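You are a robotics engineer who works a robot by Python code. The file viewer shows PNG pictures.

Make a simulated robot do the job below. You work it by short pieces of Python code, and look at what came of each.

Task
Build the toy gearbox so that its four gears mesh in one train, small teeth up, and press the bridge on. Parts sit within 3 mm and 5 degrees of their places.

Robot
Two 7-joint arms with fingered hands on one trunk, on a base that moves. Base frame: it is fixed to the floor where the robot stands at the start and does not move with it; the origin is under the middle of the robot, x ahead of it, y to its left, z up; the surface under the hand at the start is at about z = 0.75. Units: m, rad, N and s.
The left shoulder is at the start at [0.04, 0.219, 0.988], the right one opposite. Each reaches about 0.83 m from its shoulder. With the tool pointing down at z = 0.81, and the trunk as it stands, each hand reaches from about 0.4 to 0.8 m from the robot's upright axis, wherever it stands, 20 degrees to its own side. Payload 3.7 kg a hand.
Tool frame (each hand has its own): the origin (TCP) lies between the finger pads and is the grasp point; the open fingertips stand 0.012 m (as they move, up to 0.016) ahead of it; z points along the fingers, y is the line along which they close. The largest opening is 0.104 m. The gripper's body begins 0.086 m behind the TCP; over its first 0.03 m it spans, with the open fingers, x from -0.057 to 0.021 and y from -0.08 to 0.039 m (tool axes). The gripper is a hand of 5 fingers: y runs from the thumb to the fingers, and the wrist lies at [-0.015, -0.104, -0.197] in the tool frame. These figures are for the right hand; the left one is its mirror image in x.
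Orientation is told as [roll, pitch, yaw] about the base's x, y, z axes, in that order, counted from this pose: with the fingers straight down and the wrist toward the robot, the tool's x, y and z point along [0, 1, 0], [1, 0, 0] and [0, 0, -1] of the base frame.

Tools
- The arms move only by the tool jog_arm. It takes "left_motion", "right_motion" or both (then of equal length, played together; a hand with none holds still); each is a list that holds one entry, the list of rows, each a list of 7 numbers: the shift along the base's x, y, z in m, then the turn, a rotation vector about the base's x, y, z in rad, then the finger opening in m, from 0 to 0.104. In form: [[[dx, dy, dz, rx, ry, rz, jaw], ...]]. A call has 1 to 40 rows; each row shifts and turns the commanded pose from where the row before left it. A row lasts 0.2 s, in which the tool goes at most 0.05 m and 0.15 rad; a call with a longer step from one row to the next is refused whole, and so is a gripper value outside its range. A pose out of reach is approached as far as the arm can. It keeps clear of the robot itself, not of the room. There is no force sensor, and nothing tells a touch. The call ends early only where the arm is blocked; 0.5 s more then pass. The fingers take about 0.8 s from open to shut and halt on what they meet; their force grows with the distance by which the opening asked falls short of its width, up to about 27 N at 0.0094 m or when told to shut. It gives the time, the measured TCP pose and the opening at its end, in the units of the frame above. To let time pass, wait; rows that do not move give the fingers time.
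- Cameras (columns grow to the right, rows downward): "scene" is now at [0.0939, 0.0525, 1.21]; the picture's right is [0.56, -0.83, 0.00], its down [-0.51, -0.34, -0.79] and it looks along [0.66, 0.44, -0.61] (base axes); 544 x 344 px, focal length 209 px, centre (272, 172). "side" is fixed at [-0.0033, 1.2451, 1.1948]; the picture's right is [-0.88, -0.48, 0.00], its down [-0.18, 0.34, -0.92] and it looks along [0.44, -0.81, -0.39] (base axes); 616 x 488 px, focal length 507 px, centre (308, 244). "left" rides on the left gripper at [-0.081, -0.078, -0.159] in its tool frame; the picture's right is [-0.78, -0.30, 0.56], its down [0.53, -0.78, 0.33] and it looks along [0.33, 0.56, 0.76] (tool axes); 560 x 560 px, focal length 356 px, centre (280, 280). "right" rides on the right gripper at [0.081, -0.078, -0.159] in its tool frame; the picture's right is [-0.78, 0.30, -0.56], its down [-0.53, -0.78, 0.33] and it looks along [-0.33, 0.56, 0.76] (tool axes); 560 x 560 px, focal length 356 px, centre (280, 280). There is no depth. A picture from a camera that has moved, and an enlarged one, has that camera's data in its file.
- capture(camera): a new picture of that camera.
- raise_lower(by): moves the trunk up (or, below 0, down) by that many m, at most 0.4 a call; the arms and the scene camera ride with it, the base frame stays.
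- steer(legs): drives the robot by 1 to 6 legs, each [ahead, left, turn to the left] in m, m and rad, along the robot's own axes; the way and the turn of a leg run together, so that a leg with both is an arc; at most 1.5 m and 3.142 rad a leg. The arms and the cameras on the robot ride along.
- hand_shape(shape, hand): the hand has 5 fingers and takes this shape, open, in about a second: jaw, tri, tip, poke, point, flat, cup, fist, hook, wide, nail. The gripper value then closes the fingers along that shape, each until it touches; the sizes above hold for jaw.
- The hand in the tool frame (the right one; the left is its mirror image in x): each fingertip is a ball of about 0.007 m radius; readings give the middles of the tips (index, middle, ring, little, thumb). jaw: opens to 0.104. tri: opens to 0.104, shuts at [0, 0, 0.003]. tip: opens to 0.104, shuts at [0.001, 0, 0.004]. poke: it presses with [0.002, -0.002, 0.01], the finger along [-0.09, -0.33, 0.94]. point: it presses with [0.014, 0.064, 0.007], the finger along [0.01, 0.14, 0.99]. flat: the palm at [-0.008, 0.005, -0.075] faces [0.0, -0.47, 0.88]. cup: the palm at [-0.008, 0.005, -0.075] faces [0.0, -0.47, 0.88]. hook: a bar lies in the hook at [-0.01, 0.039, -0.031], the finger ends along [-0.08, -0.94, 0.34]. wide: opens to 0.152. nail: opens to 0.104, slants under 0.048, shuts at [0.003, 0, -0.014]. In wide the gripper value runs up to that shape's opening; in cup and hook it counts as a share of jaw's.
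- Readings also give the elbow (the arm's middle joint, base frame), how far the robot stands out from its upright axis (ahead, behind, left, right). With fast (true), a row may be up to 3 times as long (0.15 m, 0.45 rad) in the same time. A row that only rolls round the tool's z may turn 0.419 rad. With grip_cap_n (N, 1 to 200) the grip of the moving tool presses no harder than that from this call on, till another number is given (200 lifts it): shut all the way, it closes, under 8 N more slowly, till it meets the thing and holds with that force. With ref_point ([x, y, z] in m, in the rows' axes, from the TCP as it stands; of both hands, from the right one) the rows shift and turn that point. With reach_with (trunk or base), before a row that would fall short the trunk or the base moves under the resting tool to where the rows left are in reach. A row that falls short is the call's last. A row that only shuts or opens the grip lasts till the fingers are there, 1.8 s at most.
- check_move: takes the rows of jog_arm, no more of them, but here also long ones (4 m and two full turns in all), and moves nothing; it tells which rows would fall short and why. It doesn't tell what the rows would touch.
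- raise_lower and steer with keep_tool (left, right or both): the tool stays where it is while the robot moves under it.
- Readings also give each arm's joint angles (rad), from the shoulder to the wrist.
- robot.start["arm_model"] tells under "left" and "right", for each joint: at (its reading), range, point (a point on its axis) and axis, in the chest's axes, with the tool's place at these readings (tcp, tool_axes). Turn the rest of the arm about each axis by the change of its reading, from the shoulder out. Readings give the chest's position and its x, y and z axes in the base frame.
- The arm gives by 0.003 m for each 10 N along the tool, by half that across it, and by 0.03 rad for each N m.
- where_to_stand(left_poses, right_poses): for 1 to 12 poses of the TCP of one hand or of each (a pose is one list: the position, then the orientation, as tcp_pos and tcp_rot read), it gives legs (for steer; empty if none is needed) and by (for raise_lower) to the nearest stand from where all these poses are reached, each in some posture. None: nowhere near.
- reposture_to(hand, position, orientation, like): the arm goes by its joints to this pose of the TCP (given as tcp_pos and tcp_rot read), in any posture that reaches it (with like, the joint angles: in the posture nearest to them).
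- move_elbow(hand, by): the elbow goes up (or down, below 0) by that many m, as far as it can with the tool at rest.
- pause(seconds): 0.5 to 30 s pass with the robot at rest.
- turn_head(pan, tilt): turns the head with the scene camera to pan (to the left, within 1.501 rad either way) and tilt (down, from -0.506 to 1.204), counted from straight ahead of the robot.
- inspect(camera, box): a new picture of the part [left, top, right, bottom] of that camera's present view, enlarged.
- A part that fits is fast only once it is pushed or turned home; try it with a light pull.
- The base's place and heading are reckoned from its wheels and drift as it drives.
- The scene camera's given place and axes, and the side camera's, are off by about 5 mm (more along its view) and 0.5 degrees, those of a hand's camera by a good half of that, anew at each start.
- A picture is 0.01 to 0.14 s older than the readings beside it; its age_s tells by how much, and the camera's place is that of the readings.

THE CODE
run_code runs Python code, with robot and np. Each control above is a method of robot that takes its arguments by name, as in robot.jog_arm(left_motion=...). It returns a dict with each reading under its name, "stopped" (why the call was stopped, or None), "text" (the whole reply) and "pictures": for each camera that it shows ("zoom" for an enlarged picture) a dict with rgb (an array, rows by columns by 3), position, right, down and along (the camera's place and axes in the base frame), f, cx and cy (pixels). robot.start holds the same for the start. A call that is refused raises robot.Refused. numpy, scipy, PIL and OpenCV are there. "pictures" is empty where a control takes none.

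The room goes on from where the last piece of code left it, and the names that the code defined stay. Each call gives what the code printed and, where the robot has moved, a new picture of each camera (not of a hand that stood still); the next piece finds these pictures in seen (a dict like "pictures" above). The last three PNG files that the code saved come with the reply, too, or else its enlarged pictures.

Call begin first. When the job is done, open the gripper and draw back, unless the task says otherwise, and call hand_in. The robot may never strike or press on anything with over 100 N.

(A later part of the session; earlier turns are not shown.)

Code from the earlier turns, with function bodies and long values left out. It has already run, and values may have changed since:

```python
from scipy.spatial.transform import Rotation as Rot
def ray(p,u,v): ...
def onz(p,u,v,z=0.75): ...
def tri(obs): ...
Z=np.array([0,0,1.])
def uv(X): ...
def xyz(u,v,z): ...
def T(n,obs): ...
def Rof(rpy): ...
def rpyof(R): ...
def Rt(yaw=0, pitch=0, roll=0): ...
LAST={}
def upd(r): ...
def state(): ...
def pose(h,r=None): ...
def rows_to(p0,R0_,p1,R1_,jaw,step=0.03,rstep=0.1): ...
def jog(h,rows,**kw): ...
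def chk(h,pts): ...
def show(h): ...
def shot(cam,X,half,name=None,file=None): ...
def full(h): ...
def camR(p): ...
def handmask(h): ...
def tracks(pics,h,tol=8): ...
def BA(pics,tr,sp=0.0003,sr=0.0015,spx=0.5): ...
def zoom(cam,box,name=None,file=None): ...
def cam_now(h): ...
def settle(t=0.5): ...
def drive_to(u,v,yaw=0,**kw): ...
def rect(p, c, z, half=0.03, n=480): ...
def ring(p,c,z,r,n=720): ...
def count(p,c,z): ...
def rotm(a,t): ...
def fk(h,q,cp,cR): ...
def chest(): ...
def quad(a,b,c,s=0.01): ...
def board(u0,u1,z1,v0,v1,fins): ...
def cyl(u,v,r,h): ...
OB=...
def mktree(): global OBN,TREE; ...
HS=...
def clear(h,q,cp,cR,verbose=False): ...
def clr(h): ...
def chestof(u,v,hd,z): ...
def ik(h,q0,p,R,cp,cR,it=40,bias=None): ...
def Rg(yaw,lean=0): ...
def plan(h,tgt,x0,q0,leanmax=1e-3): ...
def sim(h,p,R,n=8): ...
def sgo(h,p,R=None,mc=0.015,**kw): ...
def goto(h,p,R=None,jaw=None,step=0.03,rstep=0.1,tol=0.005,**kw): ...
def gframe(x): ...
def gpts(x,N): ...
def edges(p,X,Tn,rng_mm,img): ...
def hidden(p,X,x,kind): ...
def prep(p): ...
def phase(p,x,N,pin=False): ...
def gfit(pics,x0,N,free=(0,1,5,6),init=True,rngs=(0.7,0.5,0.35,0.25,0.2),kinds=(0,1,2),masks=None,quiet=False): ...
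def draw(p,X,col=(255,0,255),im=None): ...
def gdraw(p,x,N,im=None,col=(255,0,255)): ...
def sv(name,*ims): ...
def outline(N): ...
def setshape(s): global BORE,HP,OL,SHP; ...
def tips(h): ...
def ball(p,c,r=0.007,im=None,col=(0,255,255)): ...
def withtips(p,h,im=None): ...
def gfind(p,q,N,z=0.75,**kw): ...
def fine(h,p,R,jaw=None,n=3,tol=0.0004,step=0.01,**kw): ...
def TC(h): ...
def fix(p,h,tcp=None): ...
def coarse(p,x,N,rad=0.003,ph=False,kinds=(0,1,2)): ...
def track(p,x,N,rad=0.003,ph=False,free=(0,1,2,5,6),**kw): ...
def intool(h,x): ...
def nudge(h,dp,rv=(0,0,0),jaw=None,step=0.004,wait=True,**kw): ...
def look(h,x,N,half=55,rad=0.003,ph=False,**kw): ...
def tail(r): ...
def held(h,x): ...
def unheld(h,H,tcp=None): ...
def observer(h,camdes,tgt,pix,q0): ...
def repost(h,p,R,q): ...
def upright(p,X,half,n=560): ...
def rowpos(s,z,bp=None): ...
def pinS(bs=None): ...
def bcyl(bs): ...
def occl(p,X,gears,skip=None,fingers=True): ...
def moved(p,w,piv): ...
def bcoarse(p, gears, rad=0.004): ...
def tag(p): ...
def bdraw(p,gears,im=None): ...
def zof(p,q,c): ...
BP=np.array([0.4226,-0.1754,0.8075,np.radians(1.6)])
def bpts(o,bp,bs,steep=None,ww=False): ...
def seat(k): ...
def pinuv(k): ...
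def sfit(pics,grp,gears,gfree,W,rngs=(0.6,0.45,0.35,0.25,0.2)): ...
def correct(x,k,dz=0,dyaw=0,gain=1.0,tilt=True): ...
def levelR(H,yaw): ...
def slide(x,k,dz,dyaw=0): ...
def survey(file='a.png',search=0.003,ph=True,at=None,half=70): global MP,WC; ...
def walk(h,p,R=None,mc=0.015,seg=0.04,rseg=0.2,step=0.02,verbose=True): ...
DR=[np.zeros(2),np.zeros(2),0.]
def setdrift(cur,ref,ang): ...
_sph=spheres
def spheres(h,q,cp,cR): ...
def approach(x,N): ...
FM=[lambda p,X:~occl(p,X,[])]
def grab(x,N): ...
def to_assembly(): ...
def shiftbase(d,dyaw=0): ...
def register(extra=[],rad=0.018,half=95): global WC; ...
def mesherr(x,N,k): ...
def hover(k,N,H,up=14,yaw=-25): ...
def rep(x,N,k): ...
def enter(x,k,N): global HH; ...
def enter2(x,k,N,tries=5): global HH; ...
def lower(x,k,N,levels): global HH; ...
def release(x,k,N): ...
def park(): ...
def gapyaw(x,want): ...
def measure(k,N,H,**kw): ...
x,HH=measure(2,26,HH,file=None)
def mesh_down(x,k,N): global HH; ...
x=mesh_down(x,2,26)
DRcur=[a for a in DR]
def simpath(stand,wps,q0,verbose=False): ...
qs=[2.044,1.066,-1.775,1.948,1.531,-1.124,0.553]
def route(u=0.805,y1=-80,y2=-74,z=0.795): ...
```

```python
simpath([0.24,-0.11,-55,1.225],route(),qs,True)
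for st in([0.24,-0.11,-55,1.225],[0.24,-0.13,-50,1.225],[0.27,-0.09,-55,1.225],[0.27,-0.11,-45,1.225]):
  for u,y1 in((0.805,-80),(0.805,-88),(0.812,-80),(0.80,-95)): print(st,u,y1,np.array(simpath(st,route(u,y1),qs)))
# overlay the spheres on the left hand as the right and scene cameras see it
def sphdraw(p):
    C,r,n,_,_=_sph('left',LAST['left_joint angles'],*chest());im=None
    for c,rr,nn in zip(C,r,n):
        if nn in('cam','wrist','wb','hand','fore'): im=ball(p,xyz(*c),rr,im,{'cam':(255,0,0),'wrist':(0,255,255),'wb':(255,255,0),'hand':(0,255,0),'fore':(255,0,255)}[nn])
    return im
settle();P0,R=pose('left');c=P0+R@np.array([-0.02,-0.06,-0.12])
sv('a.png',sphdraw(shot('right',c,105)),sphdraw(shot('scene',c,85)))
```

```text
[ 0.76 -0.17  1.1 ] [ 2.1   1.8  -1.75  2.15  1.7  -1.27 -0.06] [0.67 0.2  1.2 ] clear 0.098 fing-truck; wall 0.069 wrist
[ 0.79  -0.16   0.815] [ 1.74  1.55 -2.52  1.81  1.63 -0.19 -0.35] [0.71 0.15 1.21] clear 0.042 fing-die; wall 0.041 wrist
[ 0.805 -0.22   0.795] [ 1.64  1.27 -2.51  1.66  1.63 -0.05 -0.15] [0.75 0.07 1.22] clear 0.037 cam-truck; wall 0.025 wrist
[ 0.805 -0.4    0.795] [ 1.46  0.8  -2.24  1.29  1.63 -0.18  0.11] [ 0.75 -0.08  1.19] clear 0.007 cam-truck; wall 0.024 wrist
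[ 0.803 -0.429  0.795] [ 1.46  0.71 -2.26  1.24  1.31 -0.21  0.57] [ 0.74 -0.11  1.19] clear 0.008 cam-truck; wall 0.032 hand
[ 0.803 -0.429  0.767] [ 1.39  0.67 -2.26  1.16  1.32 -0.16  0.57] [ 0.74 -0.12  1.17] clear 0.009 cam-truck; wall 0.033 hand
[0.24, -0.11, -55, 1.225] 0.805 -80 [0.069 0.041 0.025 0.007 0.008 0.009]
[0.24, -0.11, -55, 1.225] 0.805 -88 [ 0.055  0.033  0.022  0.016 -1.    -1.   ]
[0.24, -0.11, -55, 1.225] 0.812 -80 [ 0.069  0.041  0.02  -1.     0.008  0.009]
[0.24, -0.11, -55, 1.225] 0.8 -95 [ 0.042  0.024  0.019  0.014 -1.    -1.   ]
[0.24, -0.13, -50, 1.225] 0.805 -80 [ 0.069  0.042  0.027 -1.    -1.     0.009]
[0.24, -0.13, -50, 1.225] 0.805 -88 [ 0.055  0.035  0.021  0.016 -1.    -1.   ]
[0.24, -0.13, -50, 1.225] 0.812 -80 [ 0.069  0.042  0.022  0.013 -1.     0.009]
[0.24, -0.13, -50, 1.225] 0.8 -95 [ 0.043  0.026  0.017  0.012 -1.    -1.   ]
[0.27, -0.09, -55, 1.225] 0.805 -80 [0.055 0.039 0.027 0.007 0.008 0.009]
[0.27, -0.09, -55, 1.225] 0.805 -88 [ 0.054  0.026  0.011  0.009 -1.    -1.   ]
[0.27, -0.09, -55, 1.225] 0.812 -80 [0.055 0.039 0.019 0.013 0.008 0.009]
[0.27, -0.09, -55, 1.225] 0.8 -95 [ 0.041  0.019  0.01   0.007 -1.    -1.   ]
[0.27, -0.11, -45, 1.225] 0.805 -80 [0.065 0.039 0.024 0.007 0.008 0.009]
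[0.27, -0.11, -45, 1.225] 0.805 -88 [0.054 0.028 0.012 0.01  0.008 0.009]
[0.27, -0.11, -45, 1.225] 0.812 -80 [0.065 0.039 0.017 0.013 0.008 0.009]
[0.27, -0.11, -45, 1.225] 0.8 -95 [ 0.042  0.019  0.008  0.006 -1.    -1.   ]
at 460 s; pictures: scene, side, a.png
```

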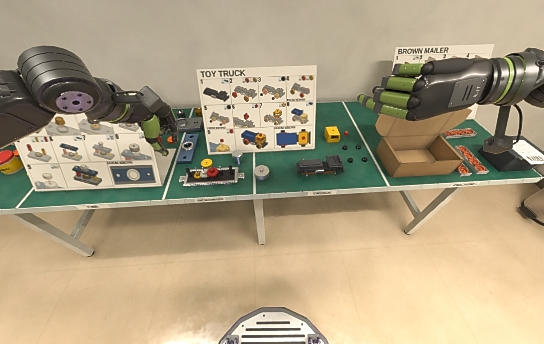

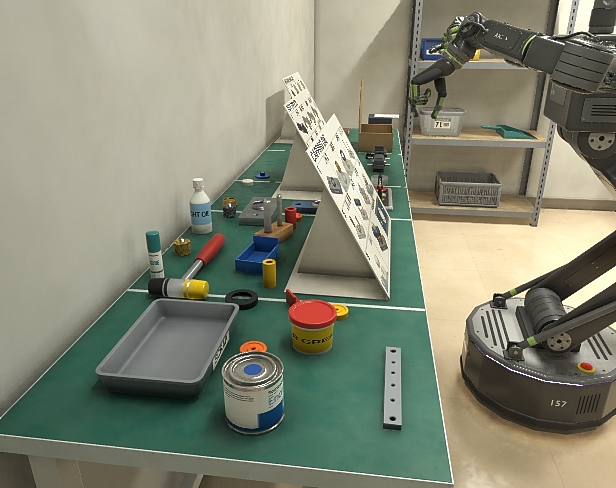

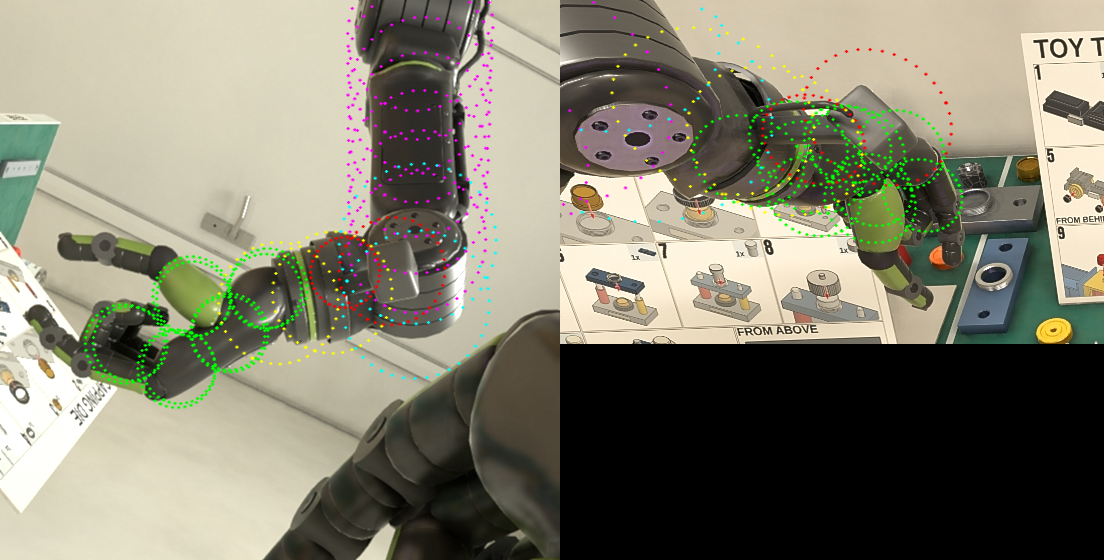

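```python
HS[0]=((0.086,-0.086,-0.168),0.022)
_sph0=_sph
def _sph(h,q,cp,cR):
    C,r,n,p,R=_sph0(h,q,cp,cR);r=r-np.array([0.008 if a=='wrist' else 0 for a in n]);return C,r,n,p,R
def route(u=0.809,y1=-80,y2=-74,z=0.795): return [(xyz(0.77,-0.19,1.10),Rt(y1)),(xyz(0.785,-0.20,0.95),Rt(-86)),(xyz(0.80,-0.21,z+0.02),Rt(-84)),(xyz(u,-0.26,z),Rt(y1)),(xyz(u,-0.40,z),Rt(y1)),(xyz(0.803,-0.429,z),Rt(y2)),(xyz(0.803,-0.429,0.767),Rt(y2))]
def evalst(st,seed,wps,verbose=False):
    cp,cR=chestof(st[0],st[1],np.radians(st[2]),st[3]);wps=wps[::-1];q,e=ik('left',seed,*wps[0],cp,cR,it=80)
    if e>0.001: return None
    p0,R0_=wps[0];Q=[q];M=[clear('left',q,cp,cR).min()]
    for p,R in wps[1:]:
        rv=Rot.from_matrix(R@R0_.T).as_rotvec()
        for t in np.linspace(0,1,6)[1:]:
            q,e=ik('left',q,p0+(p-p0)*t,Rot.from_rotvec(rv*t).as_matrix()@R0_,cp,cR)
            if e>0.001: return None
            Q.append(q);M.append(clear('left',q,cp,cR).min())
        p0,R0_=p,R
        if verbose: print(uv(p).round(3),q.round(2),uv(fk('left',q,cp,cR)[2][3]).round(2),round(min(M[-5:]),3),end=' ');clear('left',q,cp,cR,True)
    Q=np.array(Q);return min(M),Q[:,5].max(),Q[:,1].max(),Q[0,3],Q[-1]
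res_=[]
for u_,v_ in((0.24,-0.11),(0.27,-0.06),(0.29,0.0)):
 for hd in(-45,-55,-65):
  for z_ in(1.13,1.17,1.22):
   for si,seed in enumerate(([1.0,0.7,-1.3,1.1,1.0,-0.7,0.5],[1.3,0.7,-1.8,1.1,1.2,-0.4,0.5])):
    r=evalst([u_,v_,hd,z_],seed,route())
    if r and r[0]>0.008: print(u_,v_,hd,z_,si,np.round(r[:4],3),r[4].round(2))
```

```text
0.24 -0.11 -45 1.13 1 [ 0.014 -0.538  1.401  1.195] [ 1.98  1.34 -1.48  1.87  1.84 -1.36 -0.02]
0.24 -0.11 -45 1.17 0 [ 0.009 -0.639  1.4    1.101] [ 1.44  1.36 -0.99  1.93  1.72 -1.36 -0.01]
0.24 -0.11 -45 1.17 1 [ 0.013 -0.449  1.416  1.101] [ 1.9   1.39 -1.51  1.93  1.79 -1.26 -0.03]
0.24 -0.11 -55 1.13 0 [ 0.008 -0.555  1.721  1.401] [ 1.31  1.61 -0.72  1.97  1.83 -1.45  0.  ]
0.24 -0.11 -55 1.13 1 [ 0.014 -0.5    1.696  1.401] [ 1.89  1.59 -1.29  1.97  1.82 -1.47  0.01]
0.24 -0.11 -55 1.17 0 [ 0.014 -0.46   1.742  1.315] [ 1.21  1.7  -0.8   2.03  1.83 -1.27 -0.04]
0.24 -0.11 -55 1.17 1 [ 0.014 -0.386  1.714  1.317] [ 1.8   1.66 -1.33  2.03  1.79 -1.35 -0.02]
0.24 -0.11 -55 1.22 0 [ 0.014 -0.355  1.771  1.177] [ 1.11  1.77 -0.9   2.09  1.8  -1.06 -0.08]
0.24 -0.11 -55 1.22 1 [ 0.014 -0.25   1.733  1.177] [ 1.7   1.72 -1.41  2.09  1.73 -1.18 -0.05]
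0.24 -0.11 -65 1.13 0 [ 0.014 -0.354  2.152  1.564] [ 0.98  2.15 -0.68  2.03  2.16 -1.12 -0.21]
0.24 -0.11 -65 1.13 1 [ 0.014 -0.456  2.002  1.565] [ 1.63  1.89 -1.01  2.03  1.89 -1.48 -0.03]
0.24 -0.11 -65 1.17 0 [ 0.014 -0.246  2.201  1.483] [ 0.94  2.2  -0.81  2.1   2.15 -0.96 -0.27]
0.24 -0.11 -65 1.17 1 [ 0.014 -0.315  2.024  1.483] [ 1.56  1.98 -1.1   2.1   1.88 -1.31 -0.08]
0.24 -0.11 -65 1.22 0 [ 0.014 -0.133  2.227  1.353] [ 0.86  2.23 -0.94  2.16  2.14 -0.75 -0.34]
0.24 -0.11 -65 1.22 1 [ 0.014 -0.14   2.045  1.354] [ 1.55  2.04 -1.28  2.16  1.81 -1.15 -0.13]
0.27 -0.06 -45 1.13 1 [ 0.014 -0.557  1.268  1.099] [ 2.02  1.21 -1.55  1.91  1.79 -1.29  0.14]
0.27 -0.06 -45 1.17 0 [ 0.014 -0.672  1.259  0.998] [ 1.51  1.22 -1.06  1.97  1.63 -1.36  0.17]
0.27 -0.06 -45 1.17 1 [ 0.014 -0.468  1.279  0.998] [ 1.96  1.25 -1.6   1.97  1.73 -1.19  0.15]
0.27 -0.06 -45 1.22 1 [ 0.01  -0.353  1.293  0.82 ] [ 1.91  1.29 -1.7   2.03  1.65 -1.07  0.15]
0.27 -0.06 -55 1.13 0 [ 0.014 -0.623  1.559  1.326] [ 1.47  1.44 -0.86  2.02  1.72 -1.49  0.19]
0.27 -0.06 -55 1.13 1 [ 0.014 -0.53   1.56   1.326] [ 1.99  1.46 -1.42  2.02  1.76 -1.42  0.18]
0.27 -0.06 -55 1.17 0 [ 0.014 -0.53   1.574  1.239] [ 1.38  1.51 -0.91  2.09  1.69 -1.34  0.18]
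0.27 -0.06 -55 1.17 1 [ 0.014 -0.43   1.574  1.239] [ 1.92  1.52 -1.47  2.09  1.71 -1.31  0.17]
0.27 -0.06 -55 1.22 0 [ 0.014 -0.422  1.591  1.093] [ 1.27  1.58 -1.    2.15  1.63 -1.16  0.16]
0.27 -0.06 -55 1.22 1 [ 0.014 -0.297  1.589  1.094] [ 1.86  1.58 -1.58  2.15  1.63 -1.17  0.16]
0.27 -0.06 -65 1.13 0 [ 0.014 -0.423  1.938  1.508] [ 1.09  1.87 -0.58  2.1   1.91 -1.3   0.12]
0.27 -0.06 -65 1.13 1 [ 0.014 -0.494  1.865  1.508] [ 1.8   1.73 -1.14  2.1   1.79 -1.51  0.18]
0.27 -0.06 -65 1.17 0 [ 0.014 -0.327  1.971  1.425] [ 1.04  1.96 -0.71  2.17  1.89 -1.1   0.08]
0.27 -0.06 -65 1.17 1 [ 0.014 -0.375  1.88   1.426] [ 1.72  1.81 -1.21  2.17  1.75 -1.36  0.15]
0.27 -0.06 -65 1.22 0 [ 0.014 -0.227  2.014  1.293] [ 0.96  2.01 -0.86  2.24  1.82 -0.89  0.06]
0.27 -0.06 -65 1.22 1 [ 0.014 -0.222  1.899  1.294] [ 1.61  1.88 -1.31  2.24  1.68 -1.17  0.12]
0.29 0.0 -45 1.13 1 [ 0.014 -0.588  1.079  0.827] [ 2.02  1.03 -1.59  1.86  1.74 -1.23  0.27]
0.29 0.0 -55 1.13 0 [ 0.014 -0.729  1.349  1.12 ] [ 1.57  1.24 -0.98  1.99  1.61 -1.5   0.33]
0.29 0.0 -55 1.13 1 [ 0.014 -0.577  1.364  1.12 ] [ 2.03  1.29 -1.52  1.99  1.7  -1.34  0.32]
0.29 0.0 -55 1.17 0 [ 0.014 -0.64   1.358  1.021] [ 1.48  1.3  -1.02  2.05  1.56 -1.38  0.33]
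0.29 0.0 -55 1.17 1 [ 0.014 -0.489  1.374  1.021] [ 1.97  1.33 -1.58  2.05  1.64 -1.25  0.33]
0.29 0.0 -55 1.22 0 [ 0.014 -0.535  1.37   0.848] [ 1.37  1.35 -1.07  2.11  1.48 -1.24  0.34]
0.29 0.0 -55 1.22 1 [ 0.014 -0.375  1.384  0.849] [ 1.89  1.37 -1.65  2.11  1.54 -1.12  0.35]
0.29 0.0 -65 1.13 0 [ 0.014 -0.575  1.676  1.339] [ 1.39  1.52 -0.75  2.09  1.68 -1.51  0.34]
0.29 0.0 -65 1.13 1 [ 0.012 -0.554  1.664  1.339] [ 1.94  1.54 -1.32  2.09  1.69 -1.48  0.34]
0.29 0.0 -65 1.17 0 [ 0.014 -0.488  1.691  1.252] [ 1.28  1.61 -0.81  2.16  1.65 -1.33  0.33]
0.29 0.0 -65 1.17 1 [ 0.014 -0.45   1.673  1.252] [ 1.85  1.6  -1.36  2.16  1.63 -1.36  0.33]
0.29 0.0 -65 1.22 0 [ 0.014 -0.393  1.705  1.109] [ 1.16  1.69 -0.9   2.22  1.57 -1.13  0.33]
0.29 0.0 -65 1.22 1 [ 0.014 -0.329  1.686  1.11 ] [ 1.73  1.66 -1.43  2.22  1.54 -1.2   0.33]
at 460 s; pictures: none, as the robot has not moved
```

```python
DR[:]=DRcur;setdrift(BP,(0.416,-0.186),np.degrees(BP[3]))
goto('left',xyz(0.33,-0.18,1.03),Rt(-22))
upd(robot.raise_lower(by=float(1.22-LAST['chest position'][2])))
drive_to(-0.05,-0.09,-46.8);drive_to(0.25,-0.076,-46.8)
show('left');show('right');clr('left');clr('right')
upd(robot.raise_lower(by=float(1.17-LAST['chest position'][2]),keep_tool='left'))
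walk('left',xyz(0.765,-0.165,1.10),Rt(-77),seg=0.08,rseg=0.3,step=0.03);settle()
L=cam_now('left');sv('a.png',L['rgb'])
```

```text
base [-0.044  -0.0839  0.    ] -45.62366408819081 None []
base [ 0.2461 -0.0775  0.    ] -45.50907252916465 None []
left uvz [ 0.7592 -0.2506  1.134 ] rpy [ -0.2   0.2 -67.2] w 0.032 q [1.735, 1.126, -1.386, 1.96, 1.468, -1.276, 0.496] elbow [0.7376 0.136  1.2471]
right uvz [ 0.433  -0.5142  1.2415] rpy [-74.4  -0.6  84. ] w 0.0295 q [1.59, 1.363, -1.286, 1.979, -0.428, 0.862, 0.752] elbow [-0.0419 -0.5331  1.2258]
clear 0.111 fing-truck; wall 0.087 upper
clear 0.347 fing-truck; wall 0.481 fing
[ 0.762 -0.208  1.116] [ 1.77  1.23 -1.31  1.96  1.61 -1.33  0.31] [0.73 0.17 1.2 ] clear 0.099 fing-truck; wall 0.087 hand
[ 0.764 -0.164  1.101] [ 1.72  1.38 -1.3   2.01  1.71 -1.3   0.12] [0.71 0.21 1.19] clear 0.090 fing-truck; wall 0.082 hand
at 474 s; pictures: scene, right, left, side, a.png
```

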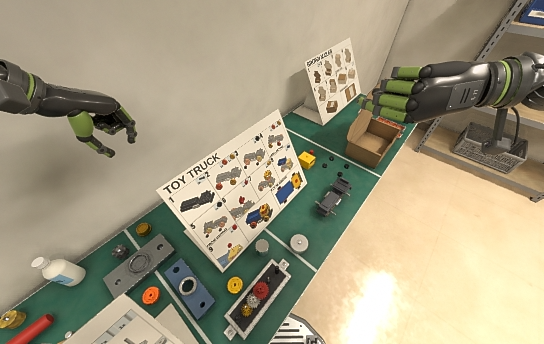

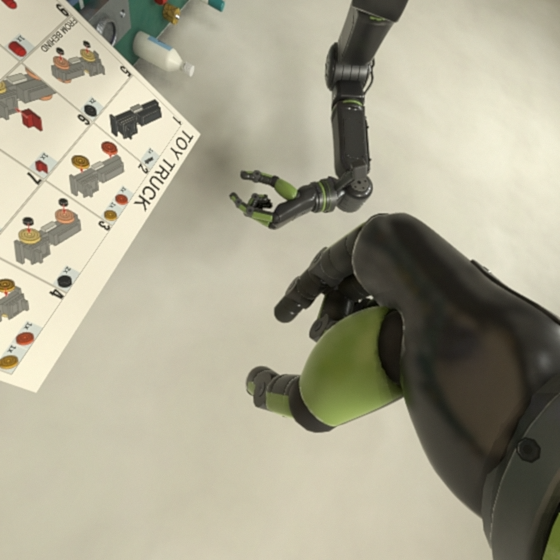

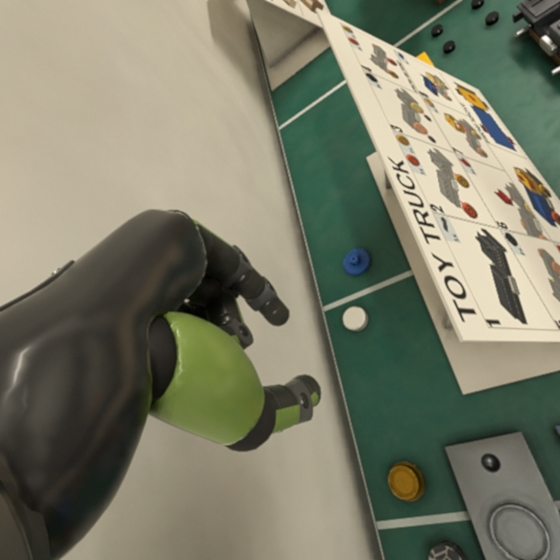

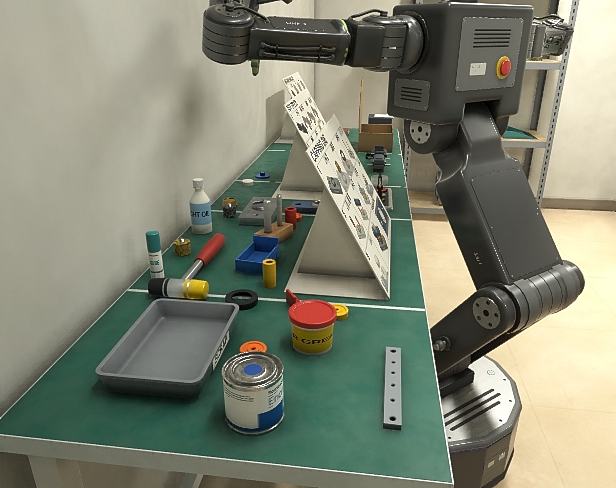

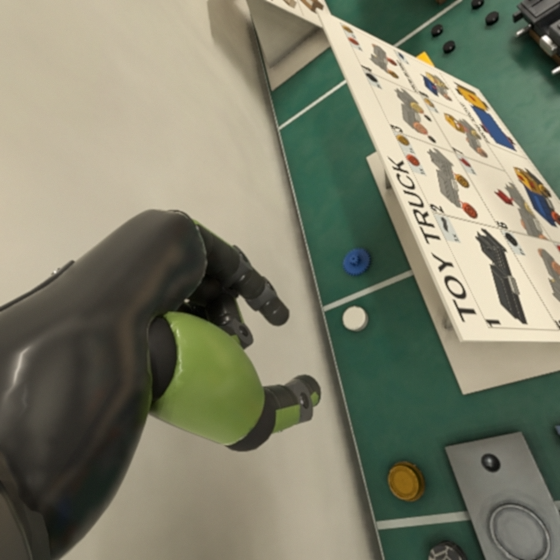

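```python
pb=shot('left',onz(L,357,262,0.76),30)
xb=track(pb,[*uv(onz(L,357,262,0.757))[:2],0.752,0,0,0,0],30,0.005,True)
ang=(np.degrees(xb[6])-20.45+18)%36-18;print(ang)
setdrift(xb,(0.8027,-0.4293),ang)
def cur(X):
    a=DR[2];M=np.array([[np.cos(a),-np.sin(a)],[np.sin(a),np.cos(a)]]);w=uv(X);return xyz(*(M@(w[:2]-DR[1])+DR[0]),w[2])
def ref(X):
    a=-DR[2];M=np.array([[np.cos(a),-np.sin(a)],[np.sin(a),np.cos(a)]]);w=uv(X);return np.r_[M@(w[:2]-DR[0])+DR[1],w[2]]
def curR(R): return Rot.from_rotvec(DR[2]*Z).as_matrix()@R
for n,q,z_ in(('plate corner',(463,393),0.753),('edge1',(323,308),0.75),('TL',(461,341),1.022)): print(n,ref(onz(L,*q,z_)))
WP=[(cur(p),curR(R)) for p,R in route()]
q=np.array(LAST['left_joint angles']);p0,R0_=pose('left')
for p,R in WP:
    rv=Rot.from_matrix(R@R0_.T).as_rotvec();m=9
    for t in np.linspace(0,1,9)[1:]:
        q,e=ik('left',q,p0+(p-p0)*t,Rot.from_rotvec(rv*t).as_matrix()@R0_,*chest());m=min(m,clear('left',q,*chest()).min())
    p0,R0_=p,R;print(q.round(2),round(e,4),round(m,3),end=' ');clear('left',q,*chest(),True)
walk('left',*WP[1],seg=0.05);settle();La=cam_now('left')
walk('left',cur(xyz(0.795,-0.205,0.86)),WP[2][1],seg=0.05);settle();Lb=cam_now('left')
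sv('a.png',La['rgb'],Lb['rgb'])
```

```text
gear N=30 uvz [ 0.8234 -0.3899  0.7518] tilt [0. 0.] ph 5.35 23.37  med 0.036 mm inl 391/424
2.9242211722421985
plate corner [ 0.726  -0.1998  0.753 ]
edge1 [ 0.8811 -0.3783  0.75  ]
TL [ 0.6852 -0.1972  1.022 ]
[ 1.71  1.42 -1.3   1.97  1.74 -1.29  0.04] 0.0 0.066 clear 0.096 upper-capb; wall 0.066 hand
[ 1.43  1.43 -1.5   1.94  1.65 -0.87 -0.2 ] 0.0 0.041 clear 0.071 hand-truck; wall 0.041 wrist
[ 1.2   1.29 -1.65  1.74  1.54 -0.52 -0.24] 0.0 0.03 clear 0.051 cam-truck; wall 0.030 wrist
[ 1.2   1.13 -1.66  1.61  1.4  -0.5  -0.03] 0.0001 0.025 clear 0.025 cam-truck; wall 0.027 hand
[ 1.25  0.71 -1.63  1.22  1.43 -0.59 -0.01] 0.0 0.016 clear 0.025 cam-truck; wall 0.027 hand
[ 1.27  0.62 -1.65  1.17  1.29 -0.6   0.23] 0.0001 0.014 clear 0.014 cam-truck; wall 0.033 hand
[ 1.22  0.59 -1.66  1.1   1.3  -0.55  0.2 ] 0.0 0.016 clear 0.016 fore-truck; wall 0.033 hand
[ 0.772 -0.162  1.063] [ 1.63  1.42 -1.33  2.02  1.68 -1.19  0.05] [0.7  0.22 1.18] clear 0.072 fing-truck; wall 0.074 wrist
[ 0.78  -0.165  1.026] [ 1.55  1.43 -1.37  2.01  1.66 -1.09 -0.02] [0.7  0.22 1.18] clear 0.067 fing-truck; wall 0.063 wrist
[ 0.786 -0.162  0.988] [ 1.46  1.45 -1.41  1.99  1.64 -0.98 -0.1 ] [0.7  0.22 1.17] clear 0.063 hand-truck; wall 0.053 wrist
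[ 0.795 -0.163  0.949] [ 1.38  1.43 -1.45  1.94  1.64 -0.88 -0.19] [0.7  0.22 1.16] clear 0.069 hand-truck; wall 0.042 wrist
[ 0.8   -0.166  0.904] [ 1.29  1.4  -1.49  1.9   1.58 -0.76 -0.2 ] [0.7  0.21 1.15] clear 0.065 cam-truck; wall 0.039 wrist
[ 0.804 -0.167  0.86 ] [ 1.27  1.36 -1.61  1.84  1.53 -0.62 -0.18] [0.71 0.2  1.15] clear 0.047 cam-truck; wall 0.037 wrist
at 480 s; pictures: scene, left, side, a.png
```

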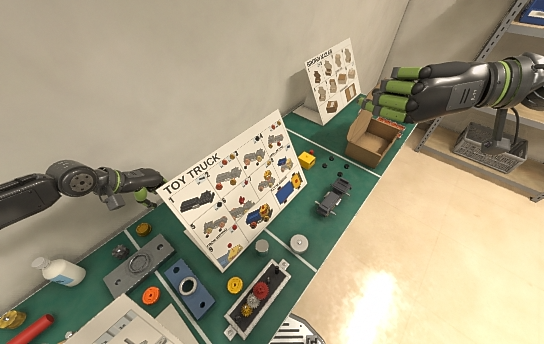

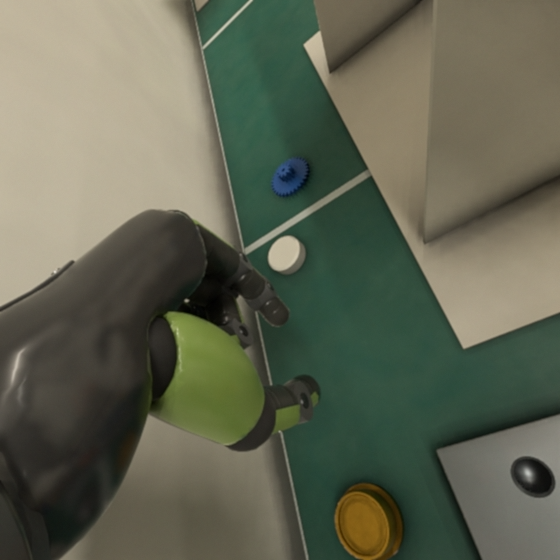

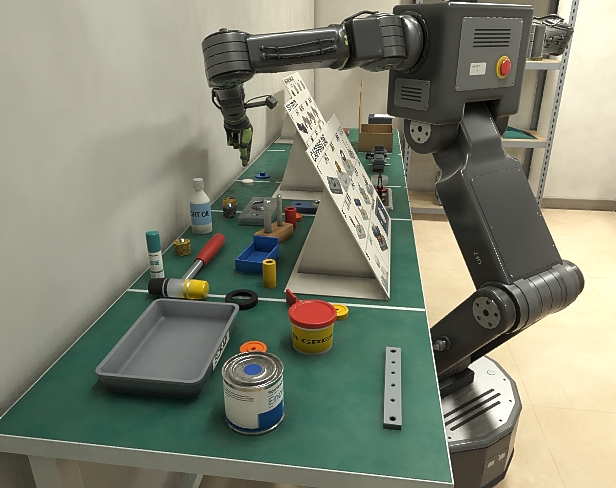

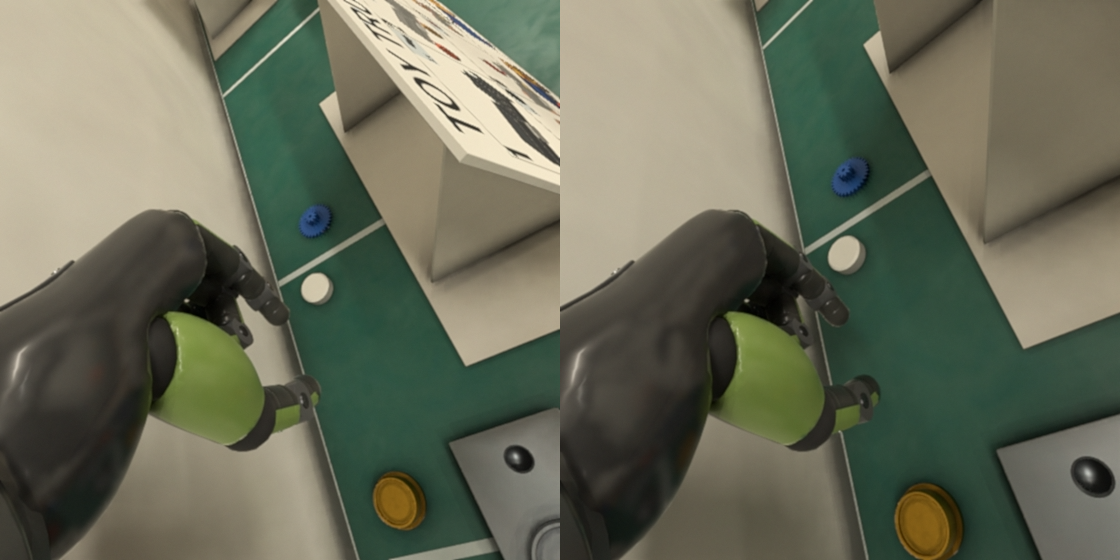

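```python
f0=ref(onz(Lb,424,242,0.754));print(f0,ref(onz(La,432,280,0.754)),ref(onz(Lb,329,72,0.754)))
def onv(p,q,v):
    o,d=ray(p,*q);a=ref(o);b=ref(o+d)-a;return a+b*(v-a[1])/b[1]
for p,q in((Lb,(429,120)),(Lb,(434,0)),(La,(444,148))): print(onv(p,q,f0[1]))
print('TL',ref(tri([(L,461,341),(La,463,159)])[0]))
ps=zoom('side',[235,60,345,200]);sv('a.png',ps['rgb'])
```

```text
[ 0.7149 -0.2836  0.754 ] [ 0.7156 -0.2837  0.754 ] [ 0.7165 -0.538   0.754 ]
[ 0.683  -0.2836  0.8641]
[ 0.6677 -0.2836  0.9167]
[ 0.6682 -0.2836  0.9177]
TL [ 0.6853 -0.1988  1.0142]
at 480 s; pictures: a.png
```

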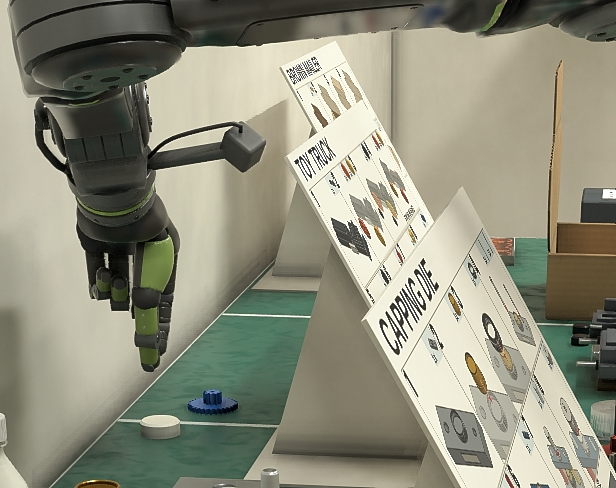

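```python
o=[quad((0.538,-0.615,0.752),(0.690,-0.615,1.016),(0.538,-0.198,0.752))]
for v in(-0.2836,-0.538):
    for t in np.linspace(0,1,24):
        z=0.754+t*0.206;o.append(np.array([(u,v,z) for u in np.linspace(0.536+t*0.119,0.716-t*0.06,15)]))
OB['truck']=np.vstack(o);mktree()
yb=gapyaw(xb,-72);print(yb)
WP=[(cur(p),curR(R)) for p,R in route(u=0.805,y1=-78,y2=yb-ang-3,z=0.793)]
for p,R in WP[2:6]: walk('left',p,R,seg=0.04,mc=0.012,step=0.015)
settle()
p,xb=look('left',xb,30,rad=0.004,masks=FM)
sv('a.png',gdraw(p,xb,30),zoom('side',[235,90,335,200])['rgb'])
```

```text
-66.6257788277578
[ 0.807 -0.168  0.836] [ 1.22  1.33 -1.62  1.8   1.51 -0.57 -0.2 ] [0.71 0.2  1.14] clear 0.047 cam-truck; wall 0.035 wrist
[ 0.809 -0.17   0.814] [ 1.18  1.29 -1.63  1.75  1.53 -0.52 -0.22] [0.72 0.19 1.13] clear 0.048 cam-truck; wall 0.032 wrist
[ 0.812 -0.197  0.805] [ 1.18  1.21 -1.63  1.7   1.41 -0.52 -0.07] [0.72 0.17 1.12] clear 0.025 cam-truck; wall 0.034 wrist
[ 0.816 -0.219  0.792] [ 1.22  1.13 -1.7   1.65  1.3  -0.5   0.11] [0.73 0.14 1.12] clear 0.015 cam-truck; wall 0.032 hand
[ 0.819 -0.254  0.791] [ 1.23  1.03 -1.68  1.58  1.29 -0.53  0.14] [0.74 0.11 1.11] clear 0.015 cam-truck; wall 0.032 hand
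[ 0.821 -0.29   0.795] [ 1.24  0.94 -1.66  1.5   1.29 -0.56  0.16] [0.74 0.08 1.1 ] clear 0.014 cam-truck; wall 0.033 hand
[ 0.822 -0.326  0.791] [ 1.24  0.83 -1.64  1.4   1.28 -0.57  0.17] [0.74 0.05 1.1 ] clear 0.014 cam-truck; wall 0.035 hand
[ 0.823 -0.361  0.794] [ 1.25  0.72 -1.62  1.27  1.34 -0.6   0.1 ] [0.74 0.01 1.09] clear 0.014 cam-truck; wall 0.034 hand
Traceback (most recent call last):
  File "code80", line 9, in <module>
    for p,R in WP[2:6]: walk('left',p,R,seg=0.04,mc=0.012,step=0.015)
                        ~~~~^^^^^^^^^^^^^^^^^^^^^^^^^^^^^^^^^^^^^^^^^
  File "code54", line 12, in walk
    if m<mc or e>0.003: raise RuntimeError('plan: clearance %.3f err %.4f'%(m,e))
                        ^^^^^^^^^^^^^^^^^^^^^^^^^^^^^^^^^^^^^^^^^^^^^^^^^^^^^^^^^
RuntimeError: plan: clearance 0.010 err 0.0001
at 488 s; pictures: scene, left, side
```

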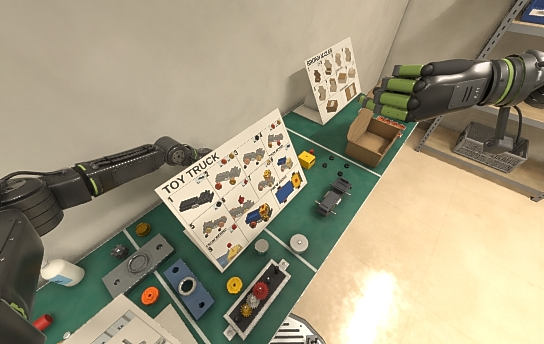

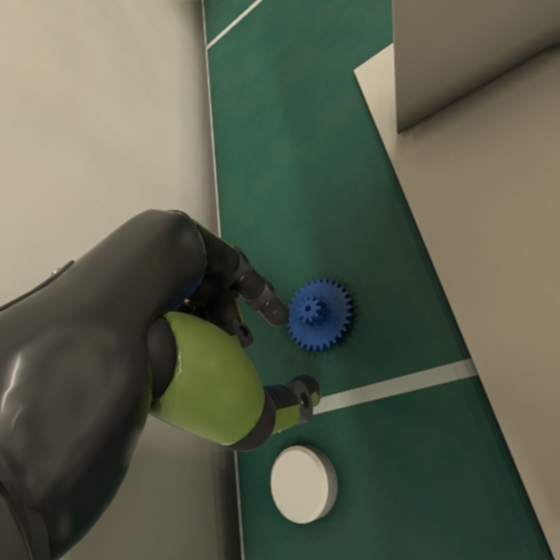

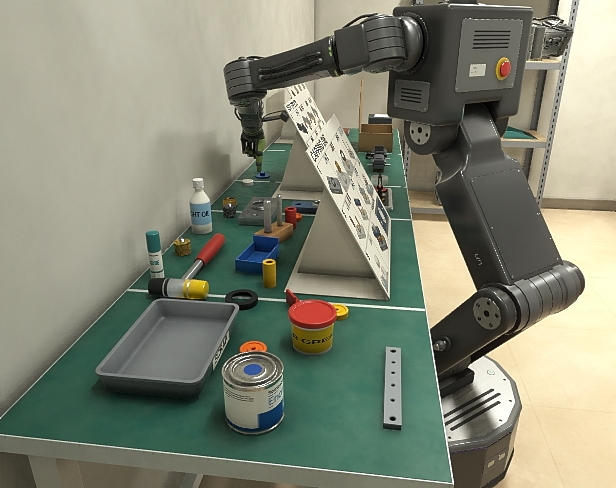

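```python
settle()
for yw in(-67,-70,-73):
  for z_ in(0.783,0.767):
    m,e,q=sim('left',xyz(xb[0],xb[1],z_),Rt(yw));C,r,n,_,_=spheres('left',q,*chest());d=TREE.query(C)[0]-r
    print(yw,z_,round(m,3),{a:round(min(x_ for x_,b in zip(d,n) if b==a),3) for a in('cam','fore','upper','hand')})
p,xb=look('left',xb,30,rad=0.004,masks=FM)
sv('a.png',gdraw(p,xb,30),zoom('side',[215,50,345,190])['rgb'])
```

```text
-67 0.783 0.013 {'cam': np.float64(0.013), 'fore': np.float64(0.016), 'upper': np.float64(0.052), 'hand': np.float64(0.078)}
-67 0.767 0.012 {'cam': np.float64(0.021), 'fore': np.float64(0.012), 'upper': np.float64(0.047), 'hand': np.float64(0.064)}
-70 0.783 0.015 {'cam': np.float64(0.016), 'fore': np.float64(0.019), 'upper': np.float64(0.052), 'hand': np.float64(0.079)}
-70 0.767 0.015 {'cam': np.float64(0.023), 'fore': np.float64(0.015), 'upper': np.float64(0.047), 'hand': np.float64(0.064)}
-73 0.783 0.016 {'cam': np.float64(0.018), 'fore': np.float64(0.021), 'upper': np.float64(0.051), 'hand': np.float64(0.079)}
-73 0.767 0.017 {'cam': np.float64(0.026), 'fore': np.float64(0.018), 'upper': np.float64(0.046), 'hand': np.float64(0.064)}
gear N=30 uvz [ 0.8226 -0.391   0.7514] tilt [0. 0.] ph 5.30 23.35  med 0.027 mm inl 355/375
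   in tool [-8.2998 28.8661 42.7541]
at 489 s; pictures: scene, side, a.png
```

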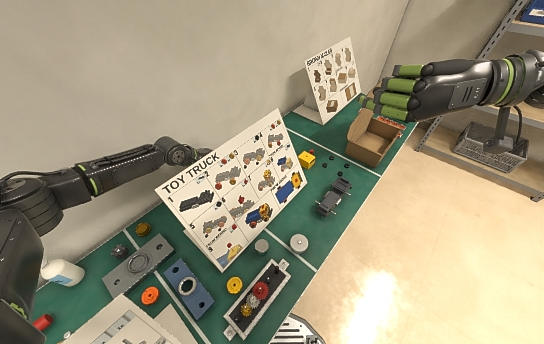

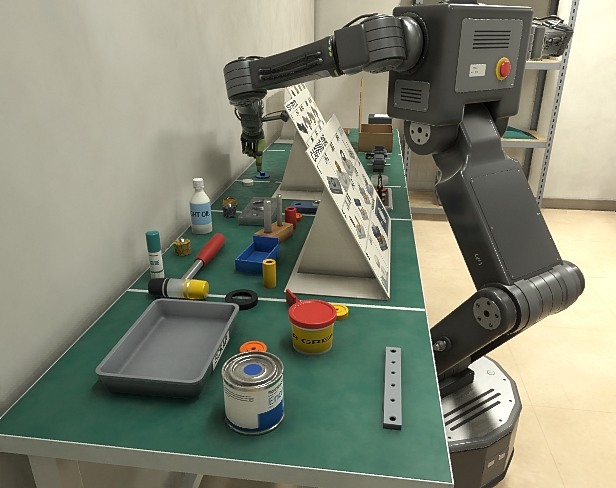

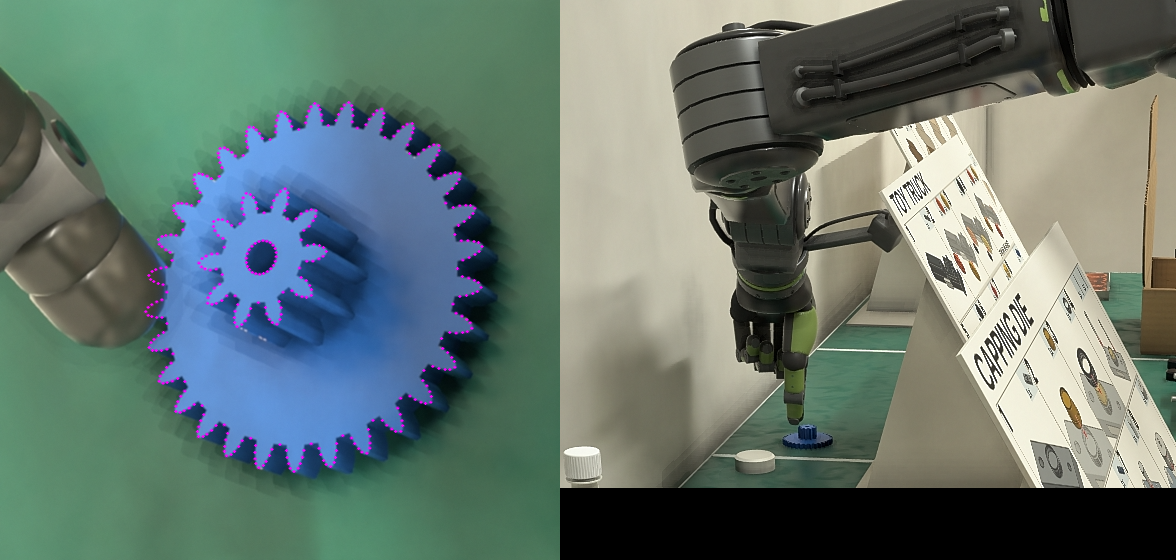

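```python
walk('left',xyz(xb[0],xb[1],0.785),Rt(-70),seg=0.02,mc=0.012,step=0.01);settle()
p,xb=look('left',xb,30,masks=FM)
p,xb=approach(xb,30);clr('left');show('left')
sv('a.png',gdraw(p,xb,30),zoom('side',[243,158,283,190])['rgb'])
```

```text
[ 0.824 -0.375  0.79 ] [ 1.26  0.66 -1.66  1.22  1.3  -0.59  0.2 ] [ 0.74 -0.    1.09] clear 0.013 cam-truck; wall 0.034 hand
[ 0.821 -0.393  0.785] [ 1.25  0.61 -1.66  1.17  1.24 -0.59  0.29] [ 0.73 -0.02  1.08] clear 0.011 cam-truck; wall 0.035 hand
gear N=30 uvz [ 0.8216 -0.3916  0.7508] tilt [0. 0.] ph 5.30 23.31  med 0.025 mm inl 261/287
   in tool [ 0.4228 -1.0866 34.2355]
gear N=30 uvz [ 0.8228 -0.3916  0.7509] tilt [0. 0.] ph 5.30 23.35  med 0.028 mm inl 251/275
   in tool [ 0.7508  1.0728 29.2286]
gear N=30 uvz [ 0.823  -0.3906  0.7516] tilt [0. 0.] ph 5.29 23.35  med 0.027 mm inl 263/279
   in tool [-0.788   0.4292 18.3835]
gear N=30 uvz [ 0.8228 -0.39    0.7506] tilt [0. 0.] ph 5.31 23.44  med 0.027 mm inl 251/276
   in tool [ 0.1939  0.0139 16.3949]
clear 0.014 fore-truck; wall 0.036 hand
left uvz [ 0.8226 -0.3901  0.767 ] rpy [  0.1  -0.1 -70.1] w 0.032 q [1.218, 0.593, -1.655, 1.131, 1.237, -0.559, 0.271] elbow [ 0.7249 -0.0247  1.0752]
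at 495 s; pictures: scene, left, side, a.png
```

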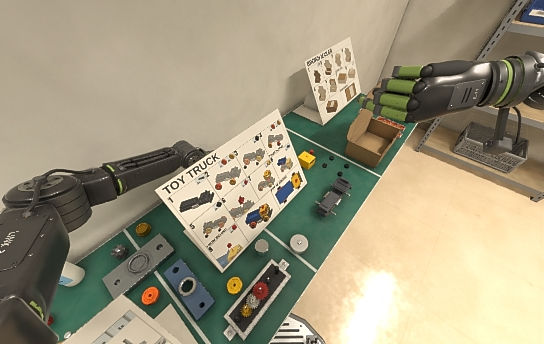

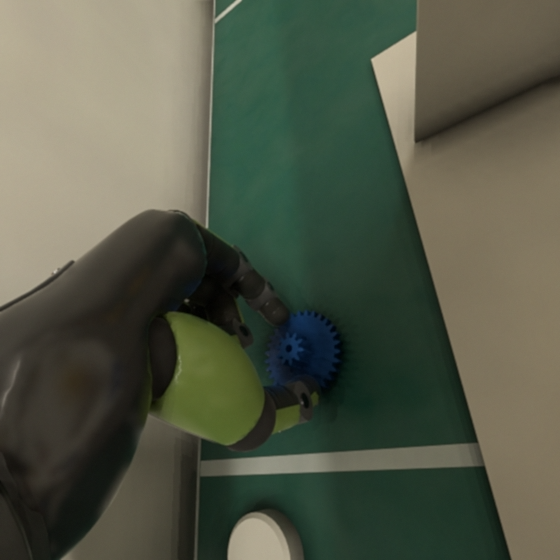

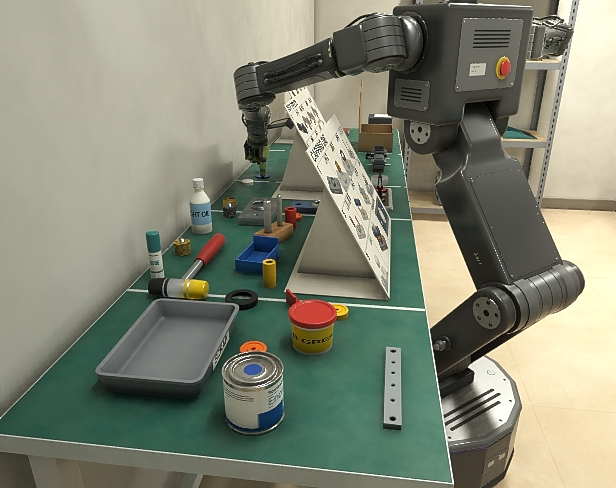

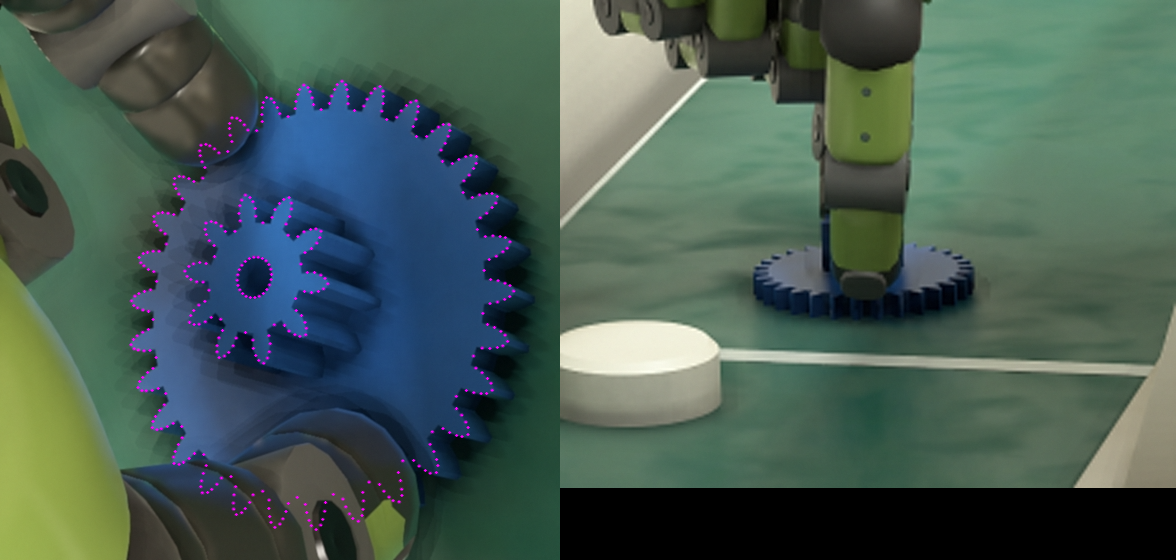

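```python
nudge('left',[0,0,0.0003])
HH=grab(xb,30);clr('left')
```

```text
0.0142
gear N=30 uvz [ 0.8226 -0.3923  0.7644] tilt [ 0.4 -0.3] ph 0.68 18.69  med 0.027 mm inl 242/264
   in tool [ 0.4313  0.4662 16.241 ]
0.0142
clear 0.013 cam-truck; wall 0.036 hand
at 501 s; pictures: scene, left, side, a.png
```

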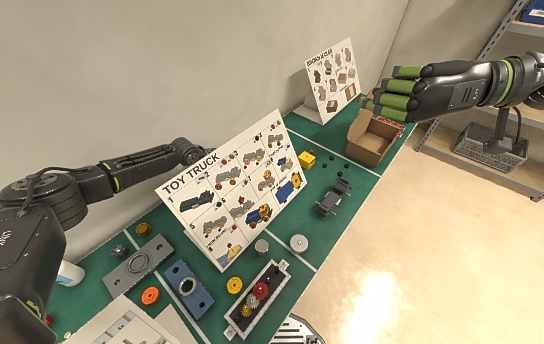

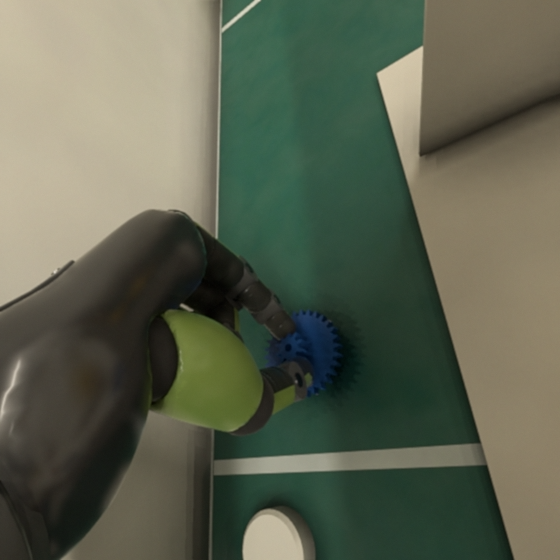

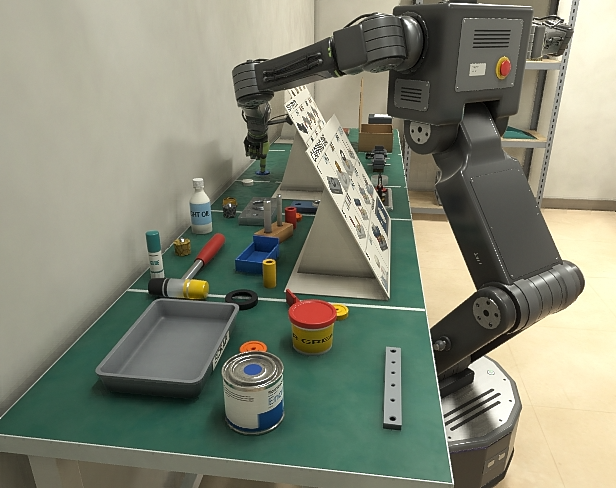

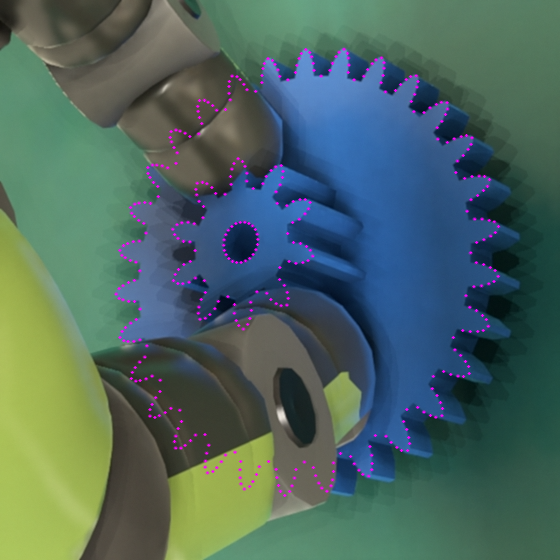

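```python
WP=[(cur(p),curR(R)) for p,R in route(u=0.809,y1=-80,y2=-74,z=0.793)]
walk('left',cur(xyz(0.809,-0.415,0.790)),curR(Rt(-80)),seg=0.02,rseg=0.08,mc=0.010,step=0.01)
for k in(4,3,2,1,0): walk('left',*WP[k],seg=0.04,mc=0.012,step=0.015,verbose=k>2)
settle();p,x=look('left',unheld('left',HH),30,free=range(7),rad=0.001,masks=FM);HH=held('left',x);show('left')
```

```text
[ 0.826 -0.383  0.784] [ 1.24  0.63 -1.63  1.17  1.32 -0.58  0.14] [ 0.73 -0.01  1.08] clear 0.017 cam-truck; wall 0.033 hand
[ 0.829 -0.376  0.789] [ 1.24  0.66 -1.61  1.16  1.43 -0.6  -0.02] [ 0.74 -0.    1.08] clear 0.021 cam-truck; wall 0.029 hand
[ 0.829 -0.361  0.794] [ 1.23  0.71 -1.61  1.23  1.42 -0.6  -0.01] [0.73 0.01 1.09] clear 0.020 cam-truck; wall 0.029 hand
[ 0.826 -0.325  0.792] [ 1.24  0.82 -1.65  1.35  1.4  -0.56  0.03] [0.74 0.05 1.09] clear 0.022 cam-truck; wall 0.028 hand
[ 0.823 -0.289  0.794] [ 1.23  0.93 -1.65  1.47  1.38 -0.56  0.04] [0.74 0.08 1.1 ] clear 0.020 cam-truck; wall 0.028 hand
[ 0.824 -0.256  0.795] [ 1.21  1.03 -1.65  1.55  1.38 -0.54  0.01] [0.74 0.11 1.1 ] clear 0.021 cam-truck; wall 0.027 hand
[ 0.819 -0.22   0.791] [ 1.19  1.13 -1.65  1.62  1.38 -0.52 -0.01] [0.73 0.14 1.11] clear 0.021 cam-truck; wall 0.029 hand
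gear N=30 uvz [ 0.7794 -0.1522  1.0833] tilt [0.7 0.3] ph 6.31 12.27  med 0.039 mm inl 225/268
   in tool [-0.27    1.3148 16.6116]
left uvz [ 0.7794 -0.1508  1.0999] rpy [ -0.2  -0.2 -77. ] w 0.0141 q [1.607, 1.414, -1.183, 1.97, 1.724, -1.307, 0.044] elbow [0.6989 0.215  1.1848]
at 518 s; pictures: scene, left, side, 982_zoom.png
```

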